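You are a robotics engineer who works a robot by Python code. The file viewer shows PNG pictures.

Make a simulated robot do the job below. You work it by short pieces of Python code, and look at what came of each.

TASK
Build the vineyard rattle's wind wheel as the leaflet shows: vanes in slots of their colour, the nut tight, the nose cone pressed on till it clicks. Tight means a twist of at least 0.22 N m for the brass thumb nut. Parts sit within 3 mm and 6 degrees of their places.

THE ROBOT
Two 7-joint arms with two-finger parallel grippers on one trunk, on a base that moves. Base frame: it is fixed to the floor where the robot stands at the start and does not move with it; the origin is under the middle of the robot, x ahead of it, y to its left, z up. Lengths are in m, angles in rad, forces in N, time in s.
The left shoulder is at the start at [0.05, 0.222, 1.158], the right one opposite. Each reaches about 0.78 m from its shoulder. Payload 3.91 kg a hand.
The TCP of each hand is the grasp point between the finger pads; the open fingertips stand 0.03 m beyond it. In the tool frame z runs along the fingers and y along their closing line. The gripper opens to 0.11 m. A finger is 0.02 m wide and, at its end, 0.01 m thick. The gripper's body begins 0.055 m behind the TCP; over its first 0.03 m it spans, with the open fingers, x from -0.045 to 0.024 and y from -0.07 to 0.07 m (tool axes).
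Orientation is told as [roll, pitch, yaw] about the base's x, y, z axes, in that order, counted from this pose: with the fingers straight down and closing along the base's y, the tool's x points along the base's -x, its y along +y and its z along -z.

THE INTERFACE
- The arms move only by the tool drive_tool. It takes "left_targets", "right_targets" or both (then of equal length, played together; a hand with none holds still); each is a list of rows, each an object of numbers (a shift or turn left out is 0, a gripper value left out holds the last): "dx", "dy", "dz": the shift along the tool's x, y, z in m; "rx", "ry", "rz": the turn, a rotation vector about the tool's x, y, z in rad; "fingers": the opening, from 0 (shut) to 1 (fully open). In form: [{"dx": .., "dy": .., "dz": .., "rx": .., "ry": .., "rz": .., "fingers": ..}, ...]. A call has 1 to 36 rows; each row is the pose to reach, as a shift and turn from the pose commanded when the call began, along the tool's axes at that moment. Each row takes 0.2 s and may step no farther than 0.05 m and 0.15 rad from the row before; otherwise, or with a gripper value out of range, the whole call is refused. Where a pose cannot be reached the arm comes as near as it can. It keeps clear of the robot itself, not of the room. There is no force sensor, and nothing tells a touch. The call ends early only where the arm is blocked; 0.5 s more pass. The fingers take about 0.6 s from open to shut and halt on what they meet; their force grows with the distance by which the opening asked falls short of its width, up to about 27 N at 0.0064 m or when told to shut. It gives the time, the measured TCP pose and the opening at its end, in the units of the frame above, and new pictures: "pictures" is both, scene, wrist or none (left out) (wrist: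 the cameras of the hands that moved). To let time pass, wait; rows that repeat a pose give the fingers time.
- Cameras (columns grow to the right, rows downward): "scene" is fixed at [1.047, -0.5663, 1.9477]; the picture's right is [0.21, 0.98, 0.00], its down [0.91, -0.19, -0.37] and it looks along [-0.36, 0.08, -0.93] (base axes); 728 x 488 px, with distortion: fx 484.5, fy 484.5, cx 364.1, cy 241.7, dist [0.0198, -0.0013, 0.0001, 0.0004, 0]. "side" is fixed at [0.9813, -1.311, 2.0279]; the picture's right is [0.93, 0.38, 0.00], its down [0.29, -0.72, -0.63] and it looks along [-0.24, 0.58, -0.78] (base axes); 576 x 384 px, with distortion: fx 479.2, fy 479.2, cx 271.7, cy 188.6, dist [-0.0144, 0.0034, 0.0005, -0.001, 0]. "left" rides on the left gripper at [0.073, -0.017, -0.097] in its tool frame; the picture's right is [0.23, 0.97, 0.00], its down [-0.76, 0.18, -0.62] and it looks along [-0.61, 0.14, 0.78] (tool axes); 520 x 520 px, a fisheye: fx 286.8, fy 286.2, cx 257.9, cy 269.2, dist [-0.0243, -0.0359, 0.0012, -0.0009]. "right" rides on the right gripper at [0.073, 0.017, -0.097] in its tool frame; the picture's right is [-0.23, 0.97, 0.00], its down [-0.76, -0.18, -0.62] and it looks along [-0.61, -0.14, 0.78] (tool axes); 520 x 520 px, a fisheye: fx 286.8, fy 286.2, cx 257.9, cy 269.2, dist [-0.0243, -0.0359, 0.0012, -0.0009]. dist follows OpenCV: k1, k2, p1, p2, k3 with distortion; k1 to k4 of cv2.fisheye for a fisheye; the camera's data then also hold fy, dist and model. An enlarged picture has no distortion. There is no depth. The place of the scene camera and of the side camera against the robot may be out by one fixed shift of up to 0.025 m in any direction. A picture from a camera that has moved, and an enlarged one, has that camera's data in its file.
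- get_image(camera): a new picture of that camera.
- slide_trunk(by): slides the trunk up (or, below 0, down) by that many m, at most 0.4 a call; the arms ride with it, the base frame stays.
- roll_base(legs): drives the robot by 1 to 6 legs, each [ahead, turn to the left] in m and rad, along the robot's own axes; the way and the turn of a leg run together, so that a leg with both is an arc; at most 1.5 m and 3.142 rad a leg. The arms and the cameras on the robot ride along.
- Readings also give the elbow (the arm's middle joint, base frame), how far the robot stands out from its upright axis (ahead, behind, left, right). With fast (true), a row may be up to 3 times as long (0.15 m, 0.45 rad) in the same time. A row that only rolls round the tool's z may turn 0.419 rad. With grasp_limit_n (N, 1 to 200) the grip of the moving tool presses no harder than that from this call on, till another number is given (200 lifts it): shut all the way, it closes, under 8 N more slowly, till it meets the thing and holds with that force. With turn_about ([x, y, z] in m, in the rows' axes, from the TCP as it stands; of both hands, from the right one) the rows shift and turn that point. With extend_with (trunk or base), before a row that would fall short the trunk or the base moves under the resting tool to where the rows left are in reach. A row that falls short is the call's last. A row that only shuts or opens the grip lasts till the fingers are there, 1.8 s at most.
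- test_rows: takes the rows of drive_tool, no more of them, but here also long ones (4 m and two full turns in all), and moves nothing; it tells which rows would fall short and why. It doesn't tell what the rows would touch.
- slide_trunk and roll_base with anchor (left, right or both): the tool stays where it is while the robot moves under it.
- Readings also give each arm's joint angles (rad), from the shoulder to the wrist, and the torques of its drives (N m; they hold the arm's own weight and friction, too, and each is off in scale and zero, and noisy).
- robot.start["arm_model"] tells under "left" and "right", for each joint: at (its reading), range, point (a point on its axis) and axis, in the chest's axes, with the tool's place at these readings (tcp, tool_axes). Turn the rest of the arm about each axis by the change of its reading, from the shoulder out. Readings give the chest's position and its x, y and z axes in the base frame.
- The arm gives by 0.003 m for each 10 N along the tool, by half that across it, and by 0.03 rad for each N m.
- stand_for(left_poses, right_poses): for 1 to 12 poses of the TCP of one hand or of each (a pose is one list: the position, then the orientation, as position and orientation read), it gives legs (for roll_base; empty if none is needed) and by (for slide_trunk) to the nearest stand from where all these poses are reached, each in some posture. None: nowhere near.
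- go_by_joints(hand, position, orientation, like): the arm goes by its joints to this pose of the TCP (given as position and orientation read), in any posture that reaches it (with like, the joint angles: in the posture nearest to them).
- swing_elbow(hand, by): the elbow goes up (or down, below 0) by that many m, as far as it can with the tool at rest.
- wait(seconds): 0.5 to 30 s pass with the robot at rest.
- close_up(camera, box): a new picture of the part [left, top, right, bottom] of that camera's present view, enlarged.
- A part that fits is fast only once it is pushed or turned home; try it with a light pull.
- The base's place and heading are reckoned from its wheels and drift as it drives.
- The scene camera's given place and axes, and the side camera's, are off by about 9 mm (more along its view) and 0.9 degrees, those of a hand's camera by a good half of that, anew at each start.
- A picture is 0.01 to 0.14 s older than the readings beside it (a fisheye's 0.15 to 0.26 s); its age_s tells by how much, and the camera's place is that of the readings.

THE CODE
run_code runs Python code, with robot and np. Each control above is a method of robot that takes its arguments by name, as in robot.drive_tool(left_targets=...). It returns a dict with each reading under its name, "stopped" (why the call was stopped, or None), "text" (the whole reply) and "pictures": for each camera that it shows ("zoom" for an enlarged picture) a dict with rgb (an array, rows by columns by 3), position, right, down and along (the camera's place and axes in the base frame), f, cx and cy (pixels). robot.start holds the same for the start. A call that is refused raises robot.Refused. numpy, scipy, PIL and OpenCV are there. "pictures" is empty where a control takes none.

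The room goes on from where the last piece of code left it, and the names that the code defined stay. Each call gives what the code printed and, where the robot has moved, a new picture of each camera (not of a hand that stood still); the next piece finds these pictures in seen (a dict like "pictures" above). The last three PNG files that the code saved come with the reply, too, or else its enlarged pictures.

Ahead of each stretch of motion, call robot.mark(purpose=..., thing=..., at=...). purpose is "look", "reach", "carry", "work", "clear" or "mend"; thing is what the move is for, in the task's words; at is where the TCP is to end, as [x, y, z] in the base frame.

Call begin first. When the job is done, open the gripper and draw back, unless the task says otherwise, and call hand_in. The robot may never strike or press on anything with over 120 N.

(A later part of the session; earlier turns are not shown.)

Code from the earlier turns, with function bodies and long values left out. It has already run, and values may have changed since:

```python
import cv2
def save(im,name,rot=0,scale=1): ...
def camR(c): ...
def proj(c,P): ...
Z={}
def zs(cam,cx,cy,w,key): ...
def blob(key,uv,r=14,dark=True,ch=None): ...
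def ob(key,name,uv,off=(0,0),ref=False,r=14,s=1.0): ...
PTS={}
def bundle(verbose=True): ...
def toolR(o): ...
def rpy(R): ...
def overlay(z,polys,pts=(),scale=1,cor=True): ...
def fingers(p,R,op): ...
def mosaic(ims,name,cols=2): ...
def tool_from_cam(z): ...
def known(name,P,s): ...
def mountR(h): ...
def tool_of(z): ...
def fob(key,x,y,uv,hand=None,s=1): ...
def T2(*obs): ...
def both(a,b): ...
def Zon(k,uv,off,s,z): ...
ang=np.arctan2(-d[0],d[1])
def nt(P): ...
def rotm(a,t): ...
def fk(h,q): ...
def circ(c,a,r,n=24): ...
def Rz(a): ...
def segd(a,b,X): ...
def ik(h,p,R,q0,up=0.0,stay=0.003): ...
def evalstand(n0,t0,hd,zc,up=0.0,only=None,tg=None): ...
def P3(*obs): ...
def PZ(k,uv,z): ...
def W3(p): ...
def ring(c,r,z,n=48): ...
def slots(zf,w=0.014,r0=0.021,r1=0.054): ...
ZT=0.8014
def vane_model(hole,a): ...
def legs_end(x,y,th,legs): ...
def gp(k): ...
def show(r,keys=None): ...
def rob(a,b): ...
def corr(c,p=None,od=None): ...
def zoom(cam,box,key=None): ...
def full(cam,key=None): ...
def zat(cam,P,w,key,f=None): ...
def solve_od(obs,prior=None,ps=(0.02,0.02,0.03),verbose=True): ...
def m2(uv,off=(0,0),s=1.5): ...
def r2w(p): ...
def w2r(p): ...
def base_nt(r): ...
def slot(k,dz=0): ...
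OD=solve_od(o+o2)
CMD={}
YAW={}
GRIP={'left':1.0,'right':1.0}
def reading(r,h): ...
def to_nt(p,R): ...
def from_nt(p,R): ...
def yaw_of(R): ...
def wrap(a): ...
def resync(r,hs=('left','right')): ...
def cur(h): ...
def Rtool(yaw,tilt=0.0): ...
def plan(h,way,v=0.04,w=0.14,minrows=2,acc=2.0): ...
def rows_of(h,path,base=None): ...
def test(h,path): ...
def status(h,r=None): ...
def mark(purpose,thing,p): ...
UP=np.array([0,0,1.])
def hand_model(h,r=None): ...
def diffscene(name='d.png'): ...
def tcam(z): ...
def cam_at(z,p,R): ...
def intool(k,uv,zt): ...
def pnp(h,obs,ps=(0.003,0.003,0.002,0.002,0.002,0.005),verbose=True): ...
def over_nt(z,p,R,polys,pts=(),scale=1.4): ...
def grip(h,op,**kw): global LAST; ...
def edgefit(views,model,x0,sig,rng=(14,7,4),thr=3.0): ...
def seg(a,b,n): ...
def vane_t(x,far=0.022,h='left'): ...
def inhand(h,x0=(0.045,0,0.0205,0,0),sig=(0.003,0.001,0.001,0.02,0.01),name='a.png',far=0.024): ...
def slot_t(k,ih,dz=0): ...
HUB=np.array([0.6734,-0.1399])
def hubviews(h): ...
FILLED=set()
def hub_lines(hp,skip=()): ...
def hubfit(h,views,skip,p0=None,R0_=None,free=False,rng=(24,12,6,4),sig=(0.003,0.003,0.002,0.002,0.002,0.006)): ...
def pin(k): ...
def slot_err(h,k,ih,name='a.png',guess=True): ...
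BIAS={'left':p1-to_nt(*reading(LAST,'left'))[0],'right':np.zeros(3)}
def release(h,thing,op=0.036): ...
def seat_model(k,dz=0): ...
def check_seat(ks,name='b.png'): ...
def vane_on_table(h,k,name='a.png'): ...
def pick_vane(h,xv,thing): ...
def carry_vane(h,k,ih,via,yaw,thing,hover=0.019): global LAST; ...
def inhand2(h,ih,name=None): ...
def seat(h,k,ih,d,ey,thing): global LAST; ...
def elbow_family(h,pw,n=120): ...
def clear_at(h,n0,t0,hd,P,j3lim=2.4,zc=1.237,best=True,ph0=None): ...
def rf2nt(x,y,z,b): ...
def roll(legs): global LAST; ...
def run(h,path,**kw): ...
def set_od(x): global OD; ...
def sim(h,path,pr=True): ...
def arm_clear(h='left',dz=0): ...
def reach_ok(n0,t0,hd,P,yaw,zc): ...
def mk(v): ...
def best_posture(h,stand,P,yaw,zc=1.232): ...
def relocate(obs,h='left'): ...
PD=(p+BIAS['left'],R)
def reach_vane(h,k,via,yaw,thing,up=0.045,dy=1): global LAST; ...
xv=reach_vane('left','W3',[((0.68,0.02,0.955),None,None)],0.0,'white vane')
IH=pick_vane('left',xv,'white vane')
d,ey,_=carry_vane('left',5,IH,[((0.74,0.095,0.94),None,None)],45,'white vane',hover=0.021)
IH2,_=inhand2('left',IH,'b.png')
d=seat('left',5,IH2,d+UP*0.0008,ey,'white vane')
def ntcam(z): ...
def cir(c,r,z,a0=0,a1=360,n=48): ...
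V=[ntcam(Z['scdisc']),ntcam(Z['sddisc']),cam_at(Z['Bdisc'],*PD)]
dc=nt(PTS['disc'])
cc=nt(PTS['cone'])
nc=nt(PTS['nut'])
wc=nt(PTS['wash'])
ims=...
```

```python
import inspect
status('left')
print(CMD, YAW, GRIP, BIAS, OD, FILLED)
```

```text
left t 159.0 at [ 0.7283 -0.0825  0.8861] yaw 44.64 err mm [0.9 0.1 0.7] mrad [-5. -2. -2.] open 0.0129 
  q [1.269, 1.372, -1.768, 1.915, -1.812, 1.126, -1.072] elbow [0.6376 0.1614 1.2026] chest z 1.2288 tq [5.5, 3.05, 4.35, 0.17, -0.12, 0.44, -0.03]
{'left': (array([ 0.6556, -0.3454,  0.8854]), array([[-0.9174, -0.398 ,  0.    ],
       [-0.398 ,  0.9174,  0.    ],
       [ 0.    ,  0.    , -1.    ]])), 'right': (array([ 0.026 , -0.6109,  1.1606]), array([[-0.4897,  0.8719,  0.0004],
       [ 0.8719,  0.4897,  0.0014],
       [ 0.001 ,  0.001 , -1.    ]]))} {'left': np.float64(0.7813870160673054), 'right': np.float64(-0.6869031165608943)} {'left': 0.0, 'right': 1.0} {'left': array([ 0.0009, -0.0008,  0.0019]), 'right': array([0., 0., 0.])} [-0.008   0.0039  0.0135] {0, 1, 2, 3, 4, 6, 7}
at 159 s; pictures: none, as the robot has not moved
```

```python
FILLED.add(5); release('left','white vane')
DISC=nt(PTS['disc']) if 'disc' in PTS else None
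print(PTS.keys(), DISC)
a=zat('scene',PTS['disc'],90,'D1'); b=zat('side',PTS['disc'],70,'D2')
M=[ring(DISC,0.0525,0.8065),ring(DISC,0.0187,0.820),ring(DISC,0.0048,0.820)]
mosaic([overlay(a,M,scale=1.0),overlay(b,M,scale=1.25)],'a.png')
p0,y0=cur('left')
way=[(p0+UP*0.045,y0,0.036),(np.array([0.765,0.06,0.965]),None,None),(np.array([DISC[0]-0.004,DISC[1]-0.012,0.935]),None,0.062),(np.array([DISC[0],DISC[1],0.885]),65,0.062)]
path=plan('left',way); test('left',path); sim('left',path)
```

```text
left opening 0.0361 t 159.8 
dict_keys(['R1', 'R1c', 'R2', 'R2c', 'R3', 'R4', 'W1', 'W2', 'W3', 'W4', 'cone', 'dF', 'dL', 'dN', 'dR', 'disc', 'nut', 'p0', 'p1', 'p2', 'p3', 'p4', 'p5', 'p6', 'p7', 'stud', 'wash', 'wr1', 'wr2', 'FL0f1+0.01-0.055', 'FL0f1-0.01-0.055', 'FL0f2+0.01+0.055', 'FL0f2-0.01+0.055', 'FR0f1+0.01-0.055', 'FR0f1-0.01-0.055', 'FR0f2+0.01+0.055', 'FR0f2-0.01+0.055', 'FscRH-0.01+0.055', 'FscRH+0.01+0.055', 'FscRH-0.01-0.055', 'FscLH-0.01+0.055', 'FscLH+0.01+0.055', 'FsdLH+0.01+0.055', 'FsdLH-0.01+0.055']) [0.833  0.2738 0.82  ]
14 rows; every row is in reach
[ 0.7274 -0.0826  0.8953] 45 [ 1.29  1.38 -1.76  1.94 -1.8   1.16 -1.06] e 0.000 elbow [0.64 0.16 1.2 ] clear arm 0.282 hand 0.210
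[ 0.7435 -0.0198  0.9568] 48 [ 1.38  1.62 -1.68  1.99 -1.68  1.3  -1.23] e 0.000 elbow [0.59 0.21 1.23] clear arm 0.354 hand 0.271
[0.7747 0.0926 0.9642] 54 [ 1.39  1.82 -1.68  1.8  -1.59  1.28 -1.54] e 0.000 elbow [0.54 0.25 1.24] clear arm 0.467 hand 0.378
[0.8099 0.2037 0.9532] 58 [ 1.4   1.83 -1.75  1.41 -1.47  1.24 -1.89] e 0.000 elbow [0.54 0.25 1.24] clear arm 0.578 hand 0.489
[0.8328 0.2734 0.8946] 64 [ 1.32  1.64 -2.    0.95 -1.12  1.05 -2.15] e 0.000 elbow [0.58 0.22 1.22] clear arm 0.617 hand 0.563
[0.833  0.2738 0.885 ] 65 [ 1.3   1.62 -2.04  0.93 -1.06  1.01 -2.17] e 0.000 elbow [0.59 0.22 1.22] clear arm 0.613 hand 0.564
min clear [0.2824 0.2099]
at 160 s; pictures: scene, left, side, a.png
```

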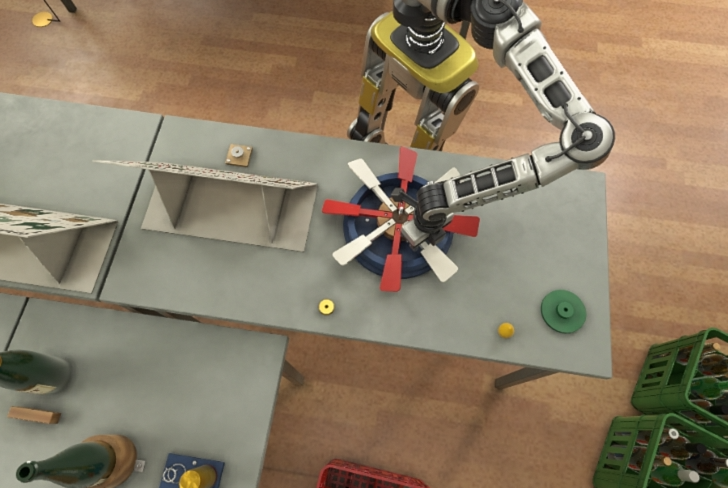

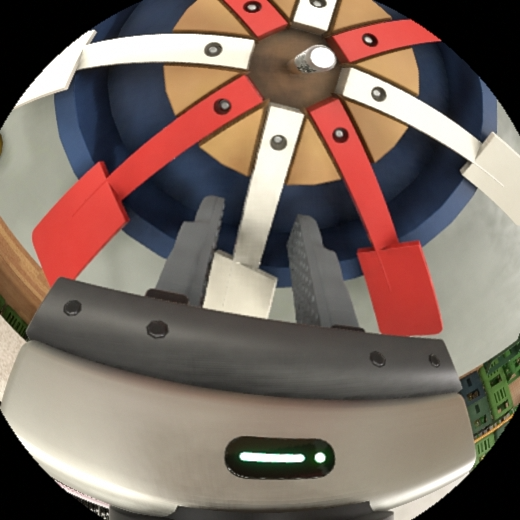

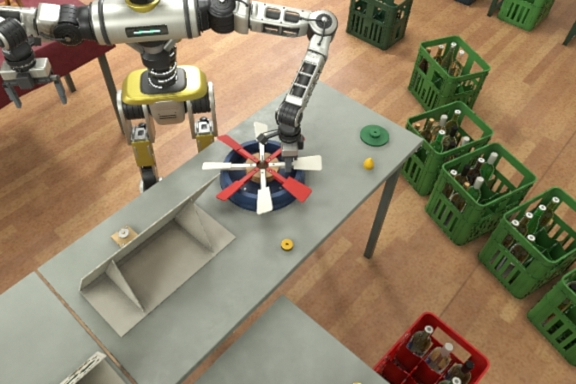

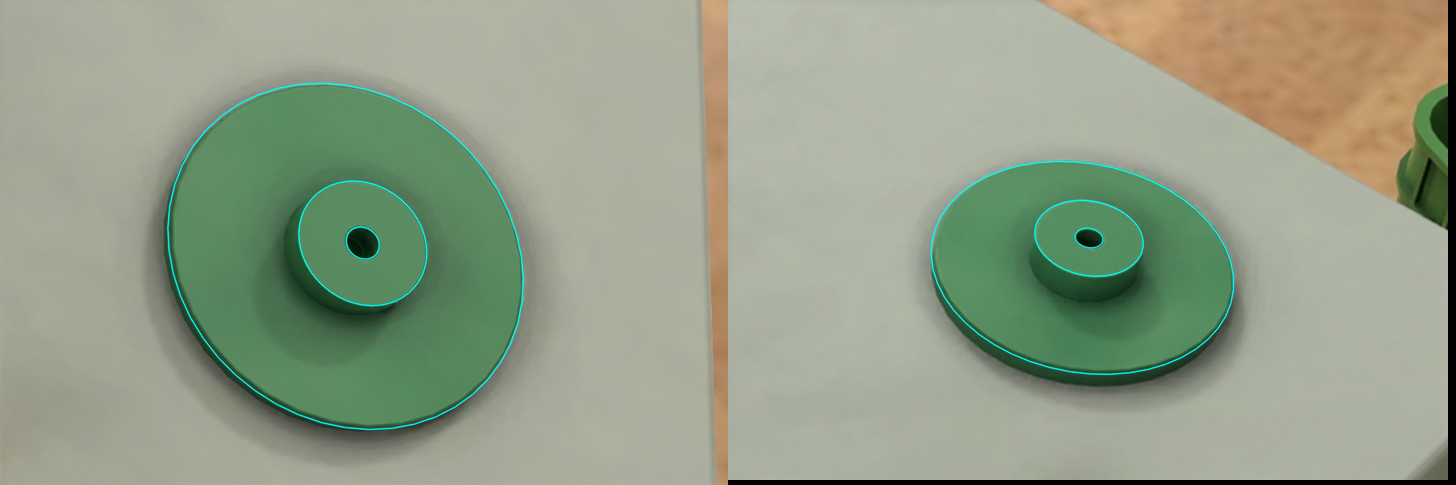

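```python
mark('reach','green disc',[DISC[0],DISC[1],0.839])
run('left',path); LAST=robot.wait(seconds=0.5); status('left')
z=full('left','F'); 
def disc_model(c,zb,rp=0.0525,rb=0.0187,rh=0.0048,hp=0.0051,hb=0.0186):
    return [cir(c,rp,zb+hp),cir(c,rb,zb+hb),cir(c,rh,zb+hb,n=24)]
pr,Rr=to_nt(*reading(LAST,'left'))
uv=proj(cam_at(z,pr,Rr),DISC)[0]; print(uv)
z2=zs('left',uv[0],uv[1],220,'D3')
mosaic([overlay(cam_at(z,pr,Rr),disc_model(DISC,ZT),cor=False,scale=1.4),overlay(cam_at(z2,pr,Rr),disc_model(DISC,ZT),cor=False,scale=1.4)],'a.png')
check_seat(list(range(8)))
```

```text
NOTE ["left joints allow a turn about the tool's z of: [0.698, -5.061]"]
left t 163.1 at [0.8317 0.2736 0.8826] yaw 64.98 err mm [-1.2 -0.2 -2.4] mrad [ 0.  1. -0.] open 0.0617 
  q [1.323, 1.616, -2.061, 0.916, -1.058, 1.016, -2.173] elbow [0.5885 0.2155 1.2166] chest z 1.2285 tq [3.34, 4.01, 3.88, -2.59, -0.06, -0.02, 0.16]
left t 163.6 at [0.8318 0.2734 0.8828] yaw 64.98 err mm [-1.1 -0.5 -2.2] mrad [-0. -1. -0.] open 0.0617 
  q [1.325, 1.616, -2.061, 0.916, -1.059, 1.018, -2.173] elbow [0.5885 0.2155 1.2166] chest z 1.2285 tq [3.06, 4.15, 3.59, -2.66, -0.02, 0.05, 0.1]
[256.6877 197.811 ]
at 164 s; pictures: scene, left, side, a.png, b.png
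```

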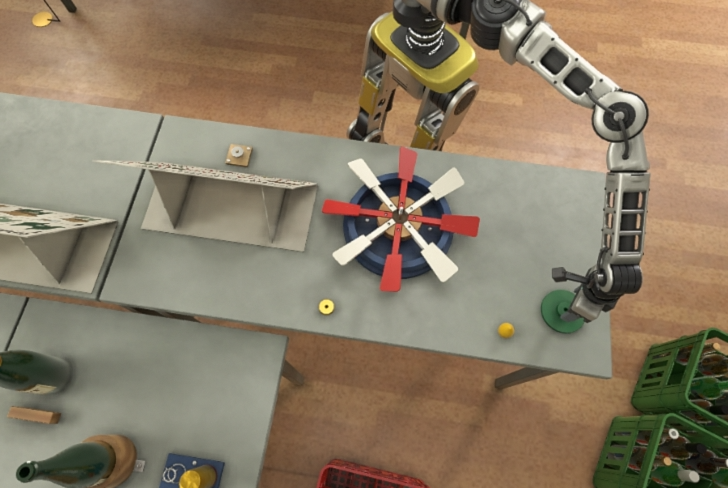

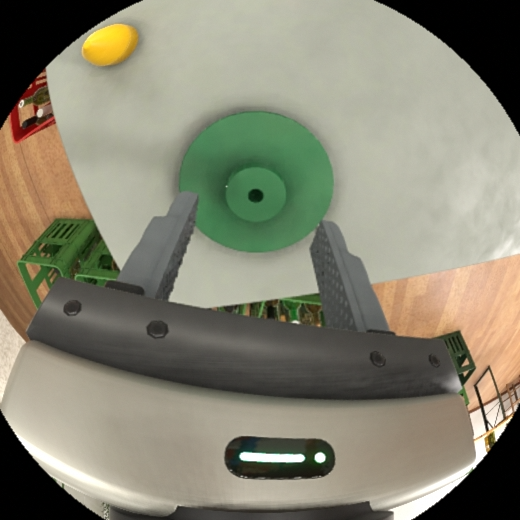

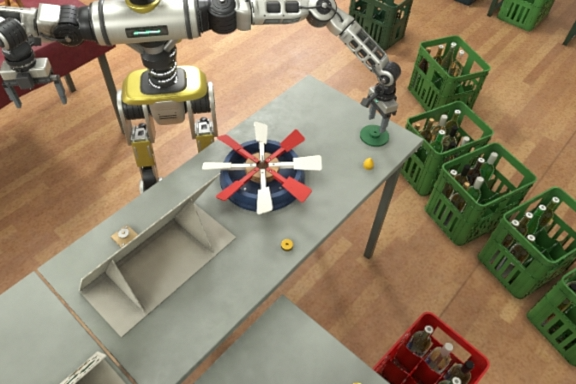

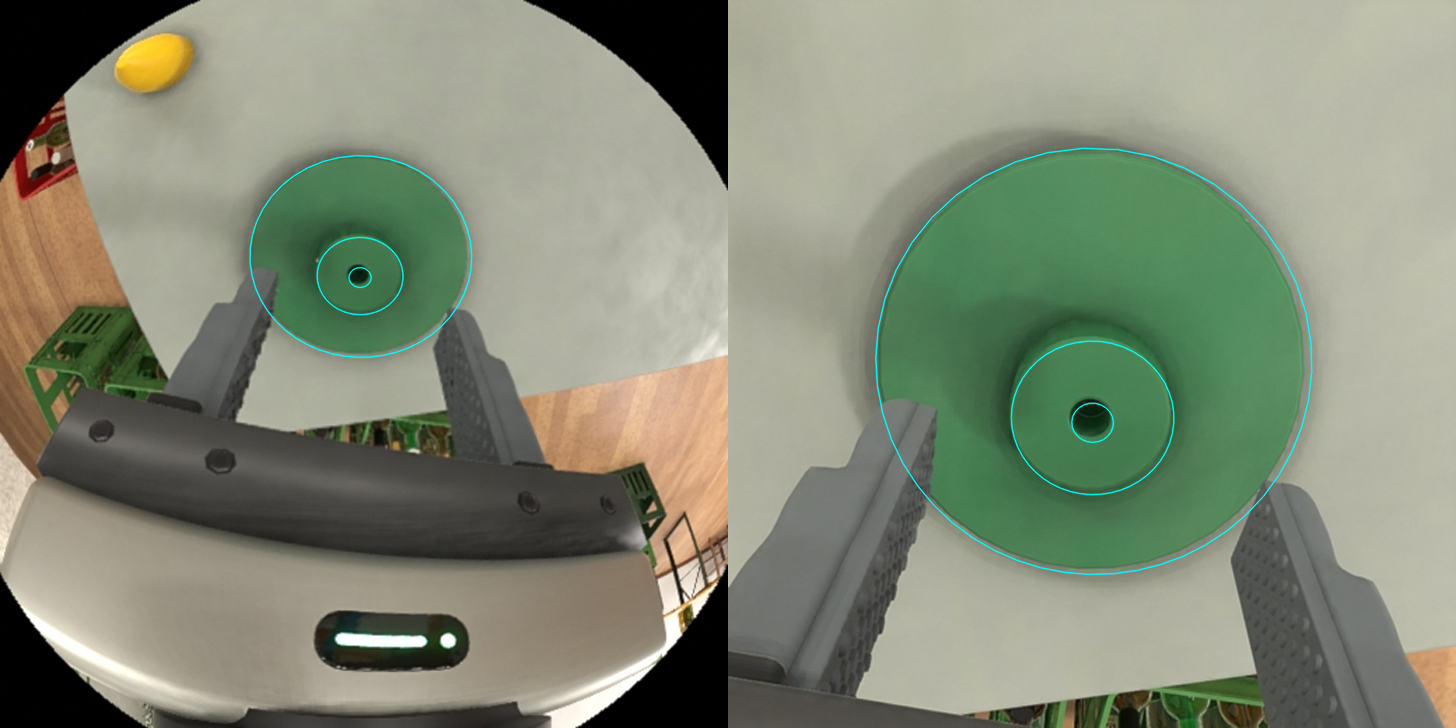

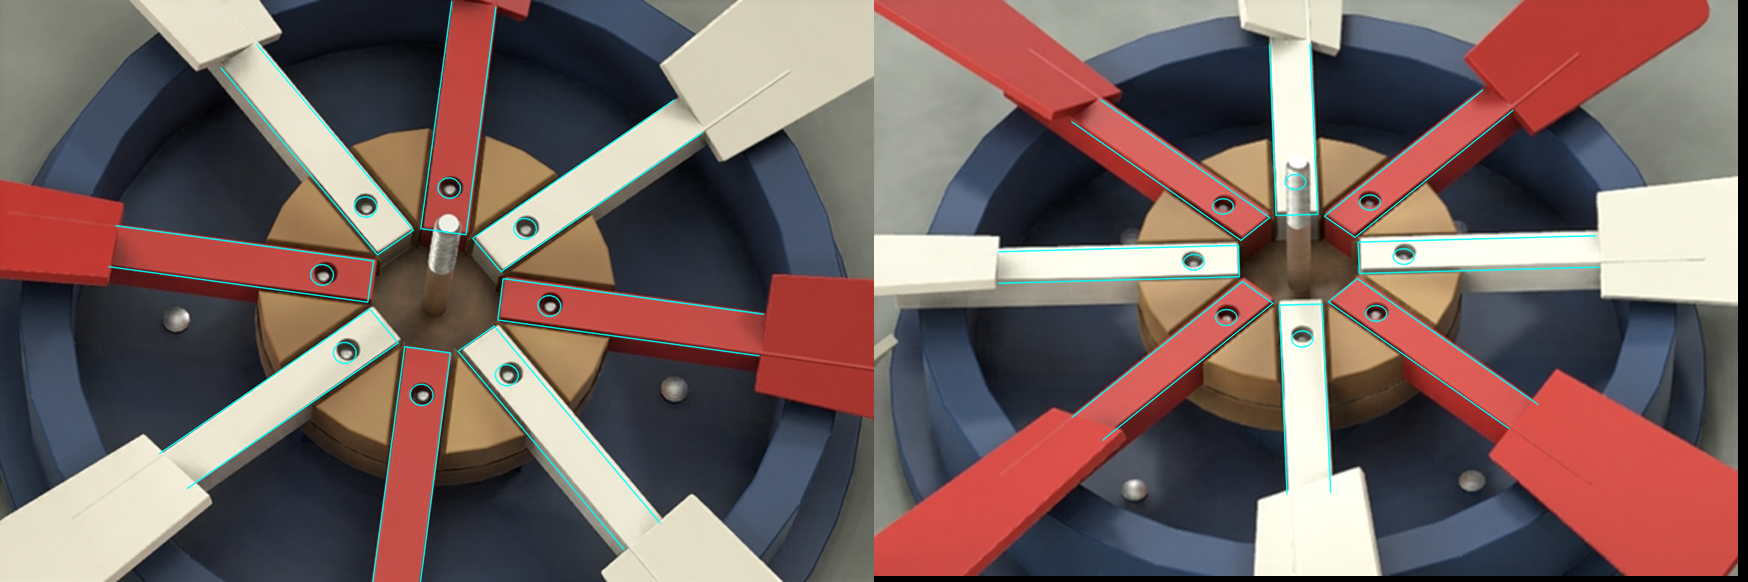

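```python
def circfit(z,circles,c0,free_z=True,rng=(10,5,3),extra=None,show=True):
    """circles: list of (r, dz_tool, a0, a1); fit centre (x,y,z) in tool frame"""
    def model(x): return [cir(x[:2],r,x[2]+dz,a0,a1,n=40) for r,dz,a0,a1 in circles]
    v=tcam(z); x,e=edgefit([v],model,np.array(c0,float),[0.004,0.004,0.004 if free_z else 1e-6],rng=rng,thr=1.5)
    return x,e,overlay(v,model(x),scale=1.4,cor=False)
c0=Rr.T@(DISC-pr); print(c0)
def model(x): return [cir(x[:2],x[3],x[2]+0.0135,-100,100),cir(x[:2],x[3],x[2]+0.0135,135,225,n=20),cir(x[:2],x[4],x[2]),cir(x[:2],x[5],x[2],n=24)]
x,e=edgefit([tcam(z2)],model,np.r_[c0,0.0525,0.0187,0.0048],[0.004,0.004,0.002,0.001,0.0005,0.0005],rng=(10,5,3),thr=1.5); print(x,e)
save(overlay(tcam(z2),model(x),scale=1.8,cor=False),'a.png')
print('disc in reading frame',pr+Rr@x[:3])
```

```text
[-0.0009 -0.0008  0.0628]
[-0.0045 -0.0007  0.0735  0.0543  0.0195  0.005 ] 0.4481487168781837
disc in reading frame [0.8344 0.2771 0.8093]
at 164 s; pictures: a.png
```

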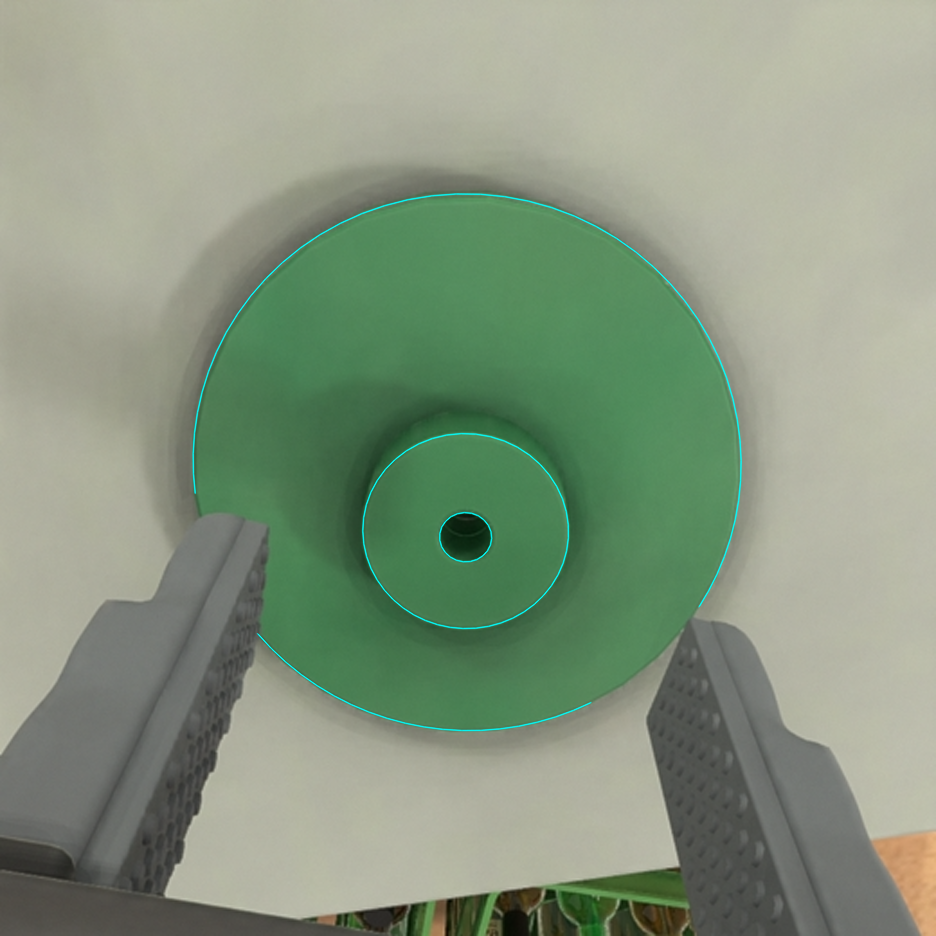

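```python
tgt=pr+Rr@np.array([-0.0005,-0.0015,0]); print(tgt)
path=plan('left',[(np.array([tgt[0]+0.0005,tgt[1],0.838]),65,0.052)],v=0.02,minrows=4)
run('left',path); LAST=robot.wait(seconds=0.5); status('left')
pr,Rr=to_nt(*reading(LAST,'left'))
z=full('left','F'); uv=proj(tcam(z),np.array([0,0,0.025]))[0]
z2=zs('left',uv[0],uv[1],280,'D4')
def model(x): return [cir(x[:2],0.0517,x[2]+0.0135,-70,70),cir(x[:2],0.0185,x[2],-60,60),cir(x[:2],0.0185,x[2],130,230),cir(x[:2],0.00474,x[2],n=24)]
x,e=edgefit([tcam(z2)],model,np.r_[0,0,pr[2]+0.002-0.82],[0.004,0.004,0.003],rng=(10,5,3),thr=1.5); print(x,e)
save(overlay(tcam(z2),model(x),scale=1.8,cor=False),'a.png')
```

```text
[0.8334 0.2732 0.8828]
NOTE ["left joints allow a turn about the tool's z of: [0.698, -5.411]"]
left t 164.9 at [0.8331 0.2754 0.8367] yaw 65.09 err mm [-0.8  2.2 -1.3] mrad [-2. -0.  2.] open 0.0526 
  q [1.117, 1.452, -2.173, 0.738, -0.682, 0.901, -2.346] elbow [0.6171 0.1888 1.1952] chest z 1.2285 tq [3.98, 7.19, 2.15, -3.67, -0.08, -0.05, 0.08]
left t 165.4 at [0.8332 0.2753 0.8368] yaw 65.09 err mm [-0.7  2.1 -1.2] mrad [-2. -0.  2.] open 0.0526 
  q [1.119, 1.452, -2.173, 0.74, -0.684, 0.901, -2.344] elbow [0.6171 0.1888 1.1952] chest z 1.2285 tq [4.19, 6.79, 2.54, -3.66, -0.02, 0.03, 0.12]
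[ 0.0022 -0.0008  0.0189] 0.5019960765309874
at 165 s; pictures: scene, left, side, a.png
```

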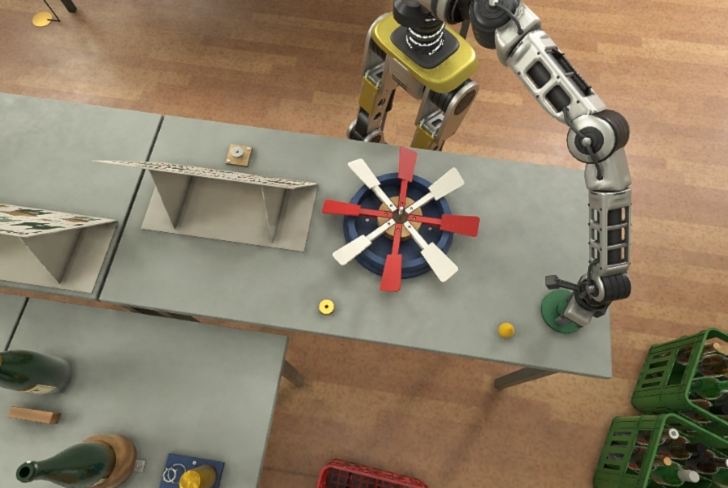

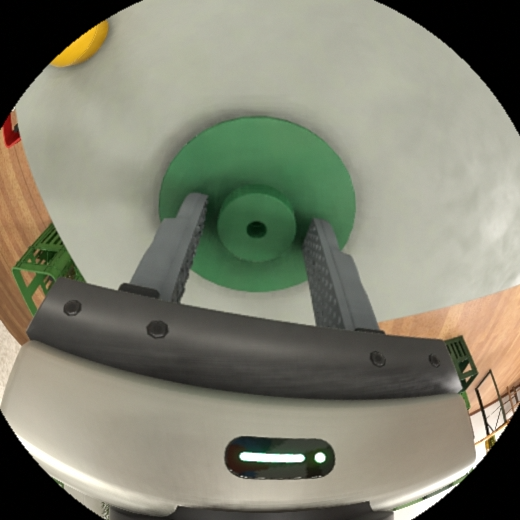

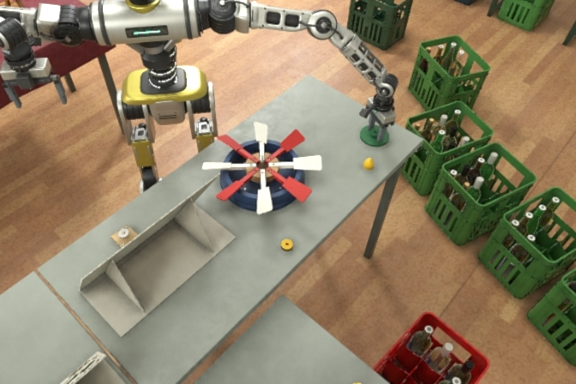

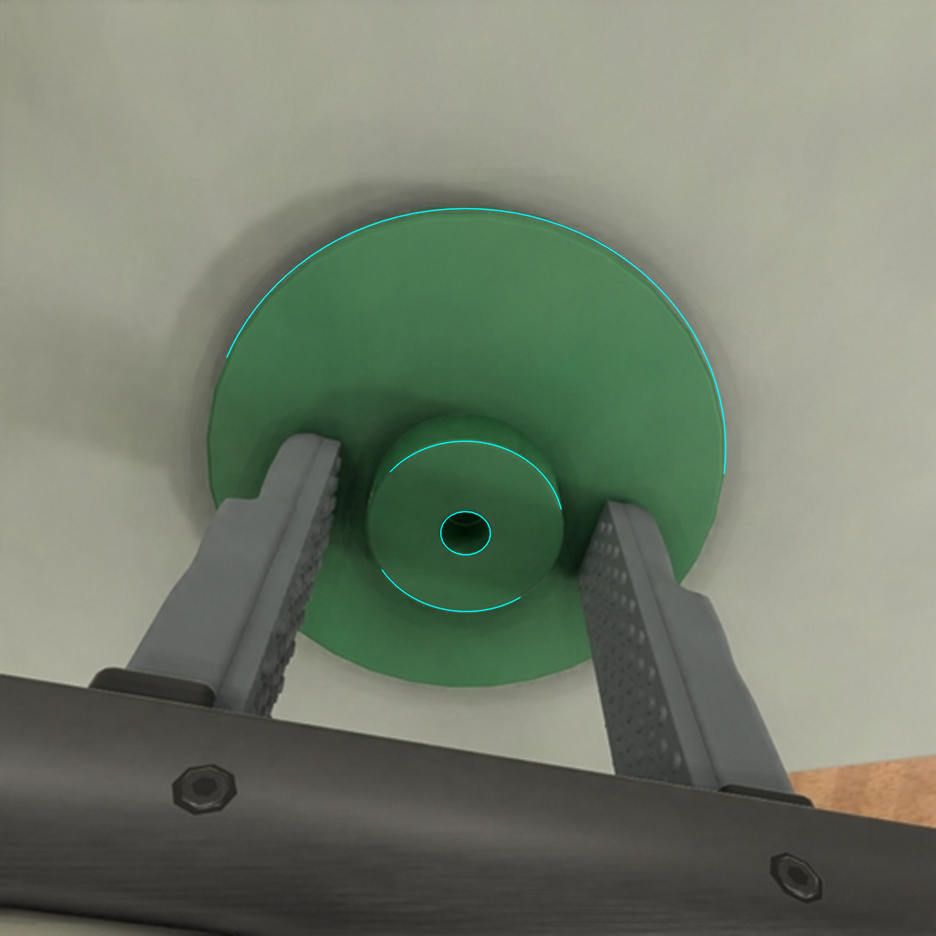

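```python
grip('left',0.0); LAST=robot.wait(seconds=0.5); status('left')
z2=zs('left',uv[0],uv[1],280,'D5')
x,e=edgefit([tcam(z2)],model,x,[0.004,0.004,0.002],rng=(10,5,3),thr=1.5); print(x,e)
DH=x.copy()
save(overlay(tcam(z2),model(x),scale=1.8,cor=False),'a.png')
# where the stud would be seen from a pause on the way in
for off,zt in [(0.075,0.965),(0.085,0.96)]:
    R=Rtool(np.radians(65)); p=np.array([HUB[0],HUB[1],zt])-R@np.array([off,0,0]); c=cam_at(z,p,R)
    print(p,proj(c,np.array([[HUB[0],HUB[1],0.911],[HUB[0],HUB[1],0.86]])))
```

```text
left opening 0.0368 t 166.2 
left t 166.7 at [0.8334 0.2752 0.8367] yaw 65.09 err mm [-0.6  2.1 -1.3] mrad [-2. -0.  2.] open 0.0368 
  q [1.119, 1.452, -2.173, 0.74, -0.684, 0.901, -2.344] elbow [0.6171 0.1888 1.1952] chest z 1.2285 tq [3.62, 6.41, 2.43, -4.15, 0.02, 0.03, 0.08]
[ 0.0021 -0.0001  0.0187] 0.4851037075747294
[ 0.7051 -0.0719  0.965 ] [[292.5906  78.4561]
 [284.6714  78.7833]]
[ 0.7093 -0.0629  0.96  ] [[298.6514  61.4884]
 [288.9595  66.027 ]]
at 167 s; pictures: scene, left, side, a.png
```

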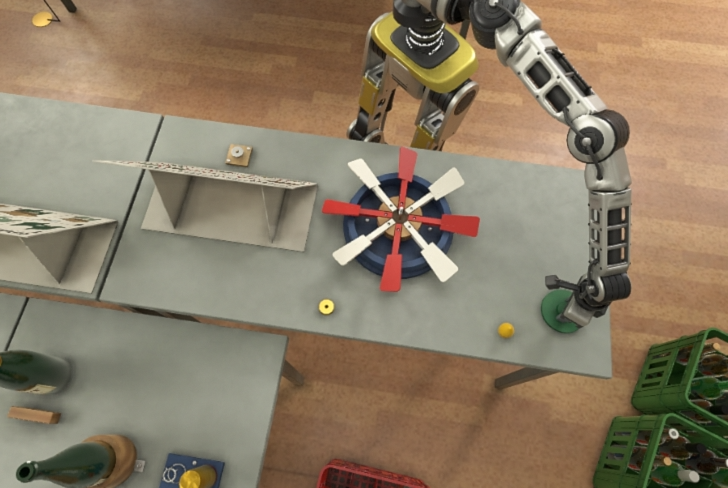

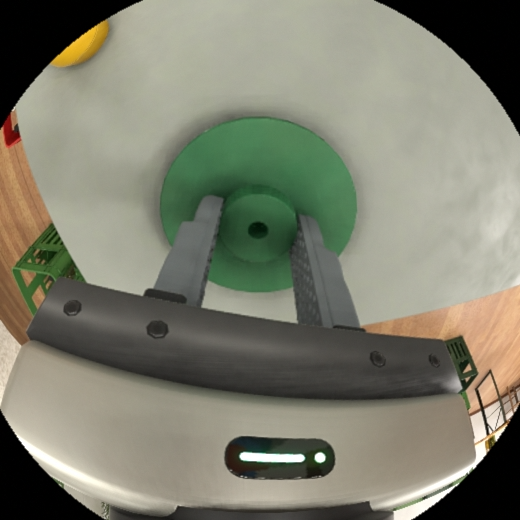

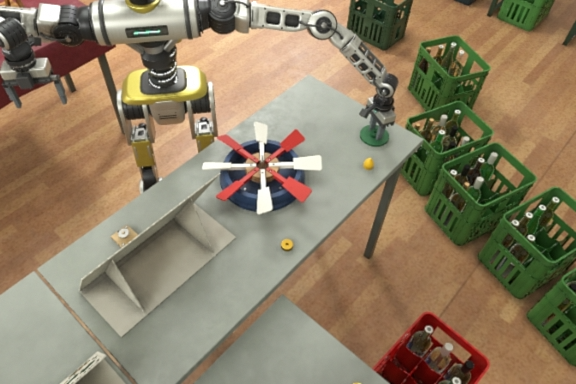

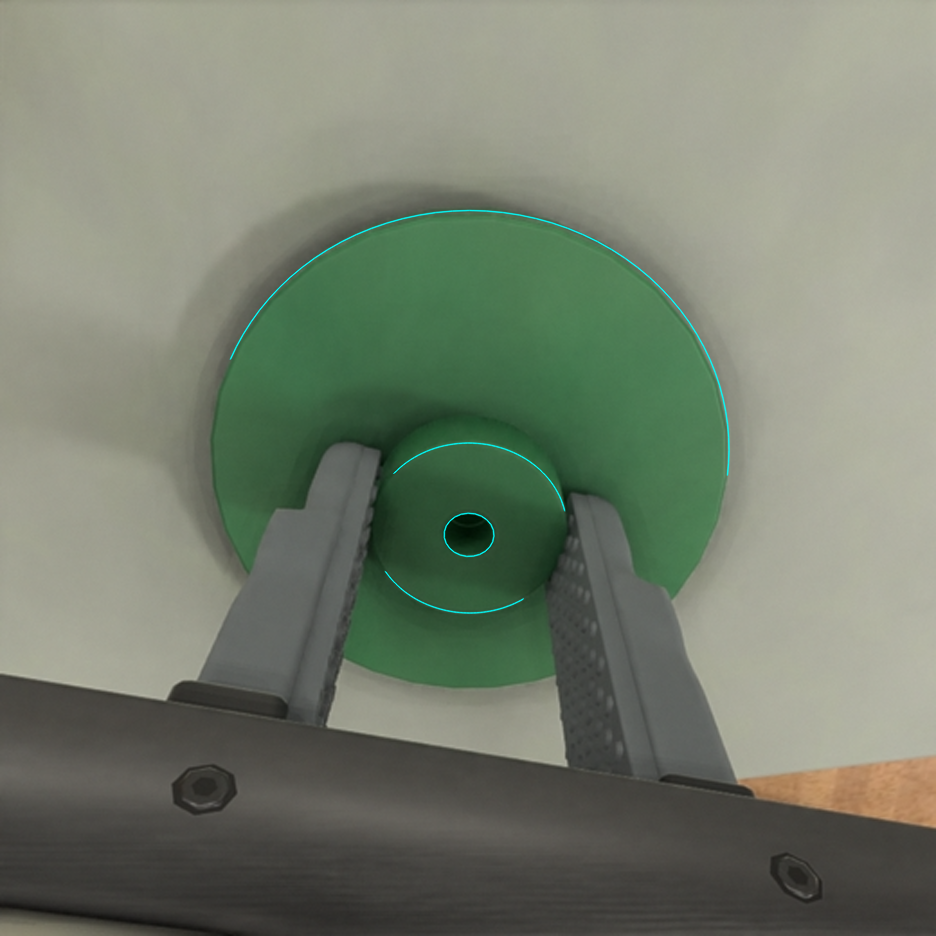

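```python
p0,y0=cur('left'); R=Rtool(np.radians(65))
pv=np.array([HUB[0],HUB[1],0.958])-R@np.array([0.068,0,0])
mark('carry','green disc',[HUB[0],HUB[1],0.901])
path=plan('left',[(p0+UP*0.04,65,None),(np.array([0.80,0.19,0.94]),None,None),(pv+np.array([0.035,0.085,0.002]),None,None),(pv,65,None)]); test('left',path)
run('left',path); LAST=robot.wait(seconds=0.5); status('left')
pr,Rr=to_nt(*reading(LAST,'left'))
z=full('left','E0'); uv=proj(cam_at(z,pr,Rr),np.array([HUB[0],HUB[1],0.911]))[0]; print(uv)
z2=zs('left',uv[0],uv[1],90,'E1'); z3=zs('left',uv[0],uv[1]+20,240,'E2')
mosaic([overlay(cam_at(z2,pr,Rr),[cir(HUB,0.003,0.911)],cor=False,scale=1.4),overlay(cam_at(z3,pr,Rr),[[nt(q) for q in P] for k in range(8) for P in seat_model(k)],cor=False,scale=1.4)],'a.png')
```

```text
14 rows; every row is in reach
NOTE ["left joints allow a turn about the tool's z of: [2.269, -3.665]"]
left t 169.9 at [ 0.6998 -0.0769  0.958 ] yaw 65.09 err mm [-2.4  1.3  0. ] mrad [-0. -1.  2.] open 0.0368 
  q [1.278, 1.508, -1.555, 2.135, -1.737, 1.346, -0.675] elbow [0.6142 0.192  1.2157] chest z 1.2267 tq [5.36, 2.35, 5.61, -0.07, 0.1, -0.09, 0.02]
left t 170.4 at [ 0.6999 -0.0768  0.9579] yaw 65.09 err mm [-2.2  1.5 -0.1] mrad [-2. -0.  2.] open 0.0368 
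  q [1.278, 1.51, -1.555, 2.133, -1.737, 1.346, -0.679] elbow [0.6142 0.192  1.2157] chest z 1.2267 tq [6.08, 3.0, 5.54, 0.34, 0.04, -0.04, 0.07]
[285.6762  88.8447]
at 170 s; pictures: scene, left, side, a.png
```

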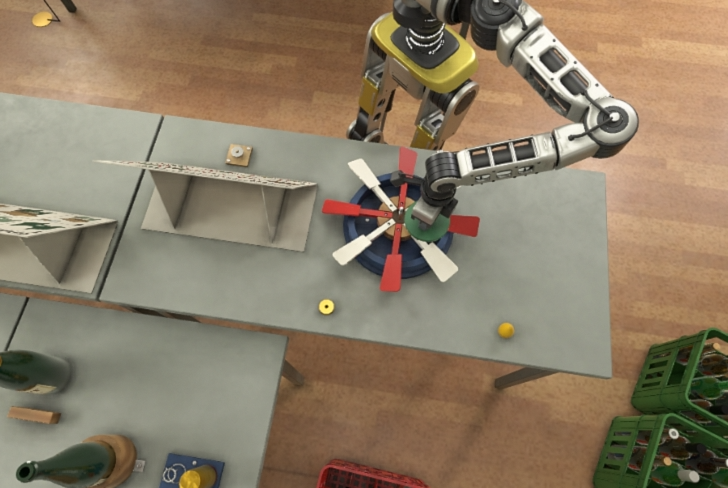

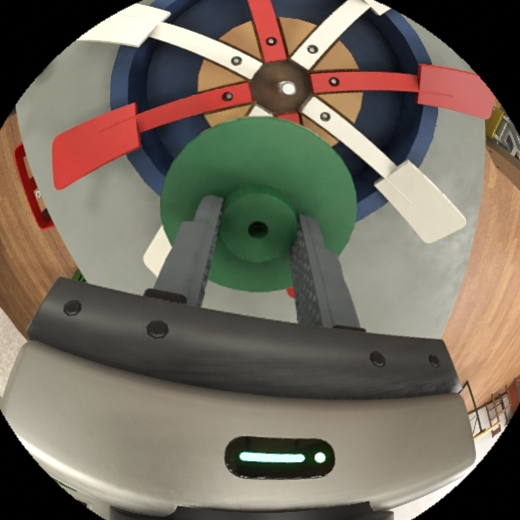

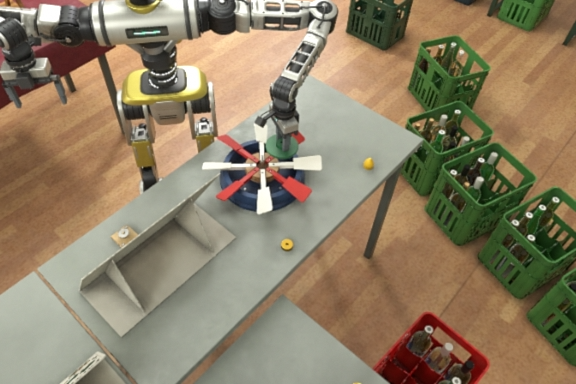

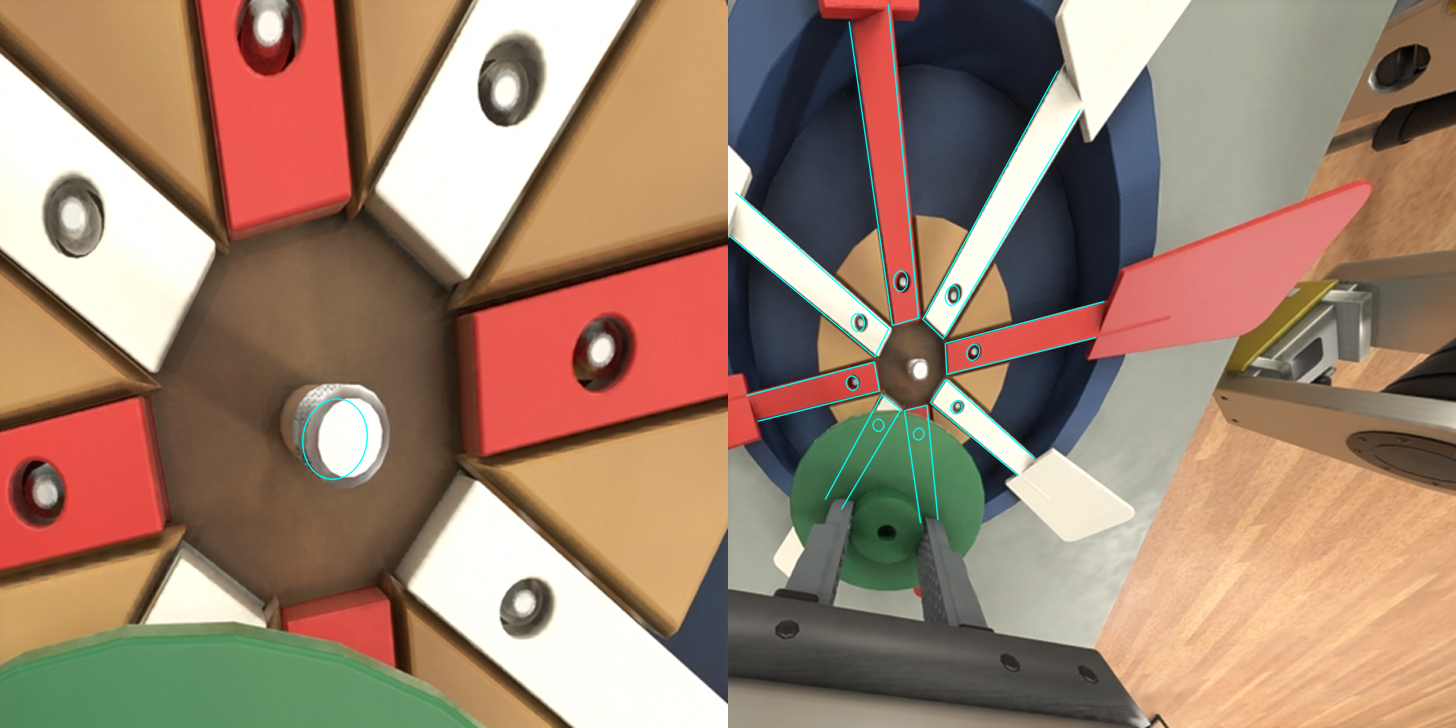

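```python
zt=pr[2]+0.002-0.911
x,e,im=circfit(Z['E1'],[(0.003,0,0,360)],np.r_[intool('E1',m2((350,437),(0,0),1.4),zt)[:2],zt],free_z=False,rng=(6,3)); print(x,e)
ST=pr+Rr@x; print('stud in reading frame',ST, ST[:2]-HUB[:2])
# pose from the vane arms' edges, each vane's own turn free
def arms(par,r0=0.03,r1=0.10):
    out=[]
    for k in range(8):
        M=[np.array([nt(q) for q in P]) for P in seat_model(k)]
        out.append(M)
    return out
print([ (len(P),np.round(P[0],4)) for P in arms(None)[0]]); print(arms(None)[0][0])
save(im,'a.png')
```

```text
[ 0.0687 -0.001   0.0489] 0.07693033018975688
stud in reading frame [ 0.6719 -0.1396  0.9091] [-0.0015  0.0003]
[(4, array([ 0.5734, -0.1329,  0.864 ])), (17, array([ 0.6419, -0.1399,  0.864 ]))]
[[ 0.5734 -0.1329  0.864 ]
 [ 0.6534 -0.1329  0.864 ]
 [ 0.6534 -0.1469  0.864 ]
 [ 0.5734 -0.1469  0.864 ]]
at 170 s; pictures: a.png
```

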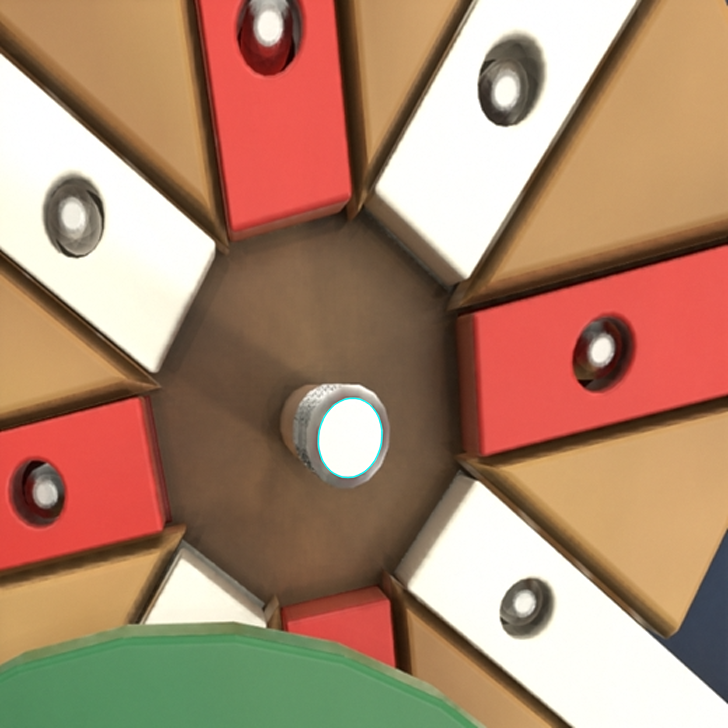

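```python
def arm_edges(k,r0,r1,dth=0.0,n=14):
    M=np.array([nt(q) for q in seat_model(k)[0]]); c=np.array([HUB[0],HUB[1],0.864]); u=(M[0]+M[3])/2-c; u/=np.linalg.norm(u); w=np.array([-u[1],u[0],0])
    pin=c+u*0.0315; Q=Rz(dth)
    return [ (seg(c+u*r0+s*w*0.007,c+u*r1+s*w*0.007,n)-pin)@Q.T+pin for s in (-1,1)]
def visible(P,p,R,rdisc=0.056,zd=0.033):
    c=tcam(Z['E0'])['position']; T=(P-p)@R; t=(zd-c[2])/(T[:,2]-c[2]); X=c+(T-c)*t[:,None]
    return np.hypot(X[:,0],X[:,1])>rdisc
p1,R1=pr.copy(),Rr.copy()
goal=ST-Rr@np.array([DH[0],DH[1],0]); print(goal)
pc,_=cur('left'); err=pr-pc
path=plan('left',[(np.array([goal[0]-err[0]*0.5,goal[1]-err[1]*0.5,0.9525]),65,None)],v=0.025,minrows=4)
run('left',path); LAST=robot.wait(seconds=0.5); status('left')
pr,Rr=to_nt(*reading(LAST,'left')); print('hole minus stud mm',(pr+Rr@np.array([DH[0],DH[1],0.0373])-ST)*1000)
z=full('left','G0'); z3=zs('left',258,170,340,'G1')
save(overlay(cam_at(z3,pr+(np.r_[HUB[:2],0.911]-ST),Rr),[[nt(q) for q in P] for k in range(8) for P in seat_model(k)],cor=False,scale=1.8),'a.png')
```

```text
[ 0.6726 -0.1377  0.9091]
NOTE ["left joints allow a turn about the tool's z of: [2.443, -3.316]"]
left t 171.8 at [ 0.6723 -0.1371  0.9539] yaw 65.09 err mm [-1.5  1.3  1.4] mrad [-0. -1.  2.] open 0.0368 
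  q [1.372, 1.304, -1.667, 2.157, -1.778, 1.36, -0.443] elbow [0.65   0.1428 1.2087] chest z 1.2293 tq [6.87, 1.5, 5.46, 0.39, 0.04, -0.09, 0.05]
left t 172.3 at [ 0.6725 -0.1371  0.9538] yaw 65.09 err mm [-1.3  1.4  1.3] mrad [-2. -0.  2.] open 0.0368 
  q [1.37, 1.306, -1.667, 2.157, -1.778, 1.36, -0.445] elbow [0.6519 0.1437 1.2082] chest z 1.2293 tq [7.0, 1.92, 5.2, 0.78, 0.03, 0.02, 0.07]
hole minus stud mm [-0.1886  0.5408  7.3658]
at 172 s; pictures: scene, left, side, a.png
```

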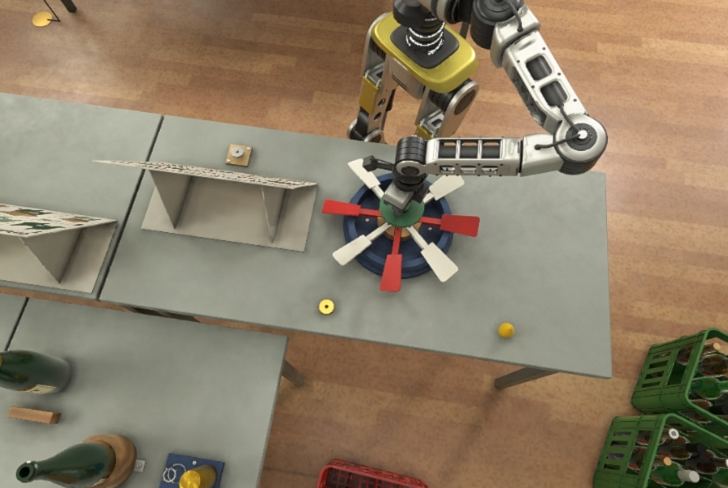

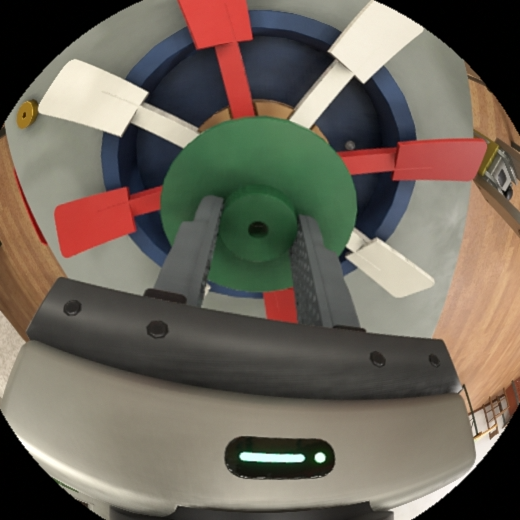

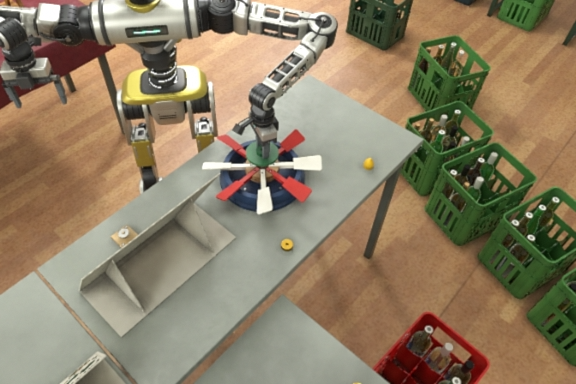

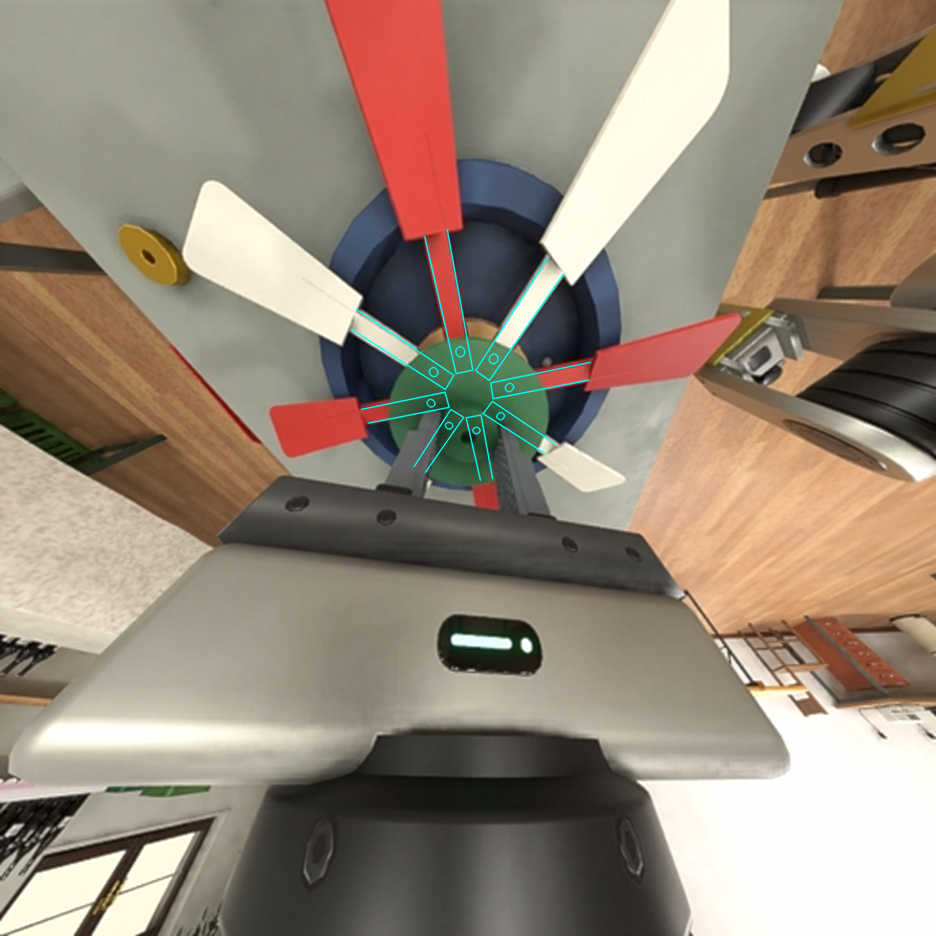

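```python
def rect(z,p,R,c,zp,half=0.13,res=0.0003):
    g=np.arange(-half,half,res); A,B=np.meshgrid(g,g); P=np.c_[c[0]+B.ravel(),c[1]+A.ravel(),0*A.ravel()+zp]
    uv=proj(cam_at(z,p,R),P).astype(np.float32).reshape(len(g),len(g),2)
    return cv2.remap(z['rgb'],uv[...,0],uv[...,1],cv2.INTER_CUBIC),P
zp=0.864-0.002
A,P=rect(Z['E0'],p1,R1,ST,zp); B,_=rect(Z['G0'],pr,Rr,ST,zp)
mosaic([A,B,((A.astype(float)+B)/2).astype(np.uint8)],'a.png',cols=3)
# edge fit of the arms in both views
ks=[0,1,2,3,6,7]
def fitarms(z,p,R,dth,fit_dth):
    base=[(k,j) for k in range(8) for j in (0,1)]
    keep={}
    for k,j in base:
        E=arm_edges(k,0.025,0.097,n=30)[j]; ok=visible(E,p,R)&((E-p)@R)[:,0].__gt__(-0.02)
        if ok.sum()>4: keep[k,j]=ok
    def model(x):
        pp=p+np.r_[x[:3]]; RR=Rz(x[3])@R
        return [(arm_edges(k,0.025,0.097,dth[k]+x[4+k],n=30)[j][ok]-pp)@RR for (k,j),ok in keep.items()]
    x,e=edgefit([tcam(z)],model,np.zeros(12),[0.003,0.003,0.002,0.002]+[0.012 if fit_dth else 1e-5]*8,rng=(4,2.5,2),thr=2)
    return x,e,overlay(tcam(z),model(x),scale=1.6,cor=False)
off=np.r_[HUB[:2],0.911]-ST
xa,ea,ia=fitarms(Z['E0'],p1+off,R1,np.zeros(8),True); print(xa*1000,ea)
xb,eb,ib=fitarms(Z['G0'],pr+off,Rr,xa[4:],False); print(xb[:4]*1000,eb)
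mosaic([ia,ib],'b.png')
```

```text
[ -0.442    0.44    -0.5591   0.7377   0.1335  -1.426    1.1954   7.2517 -10.098    0.       0.      -2.5493] 0.043378714668213074
[-0.3777  0.4207 -4.0662 -0.1664] 0.17703254864299123
at 172 s; pictures: b.png
```

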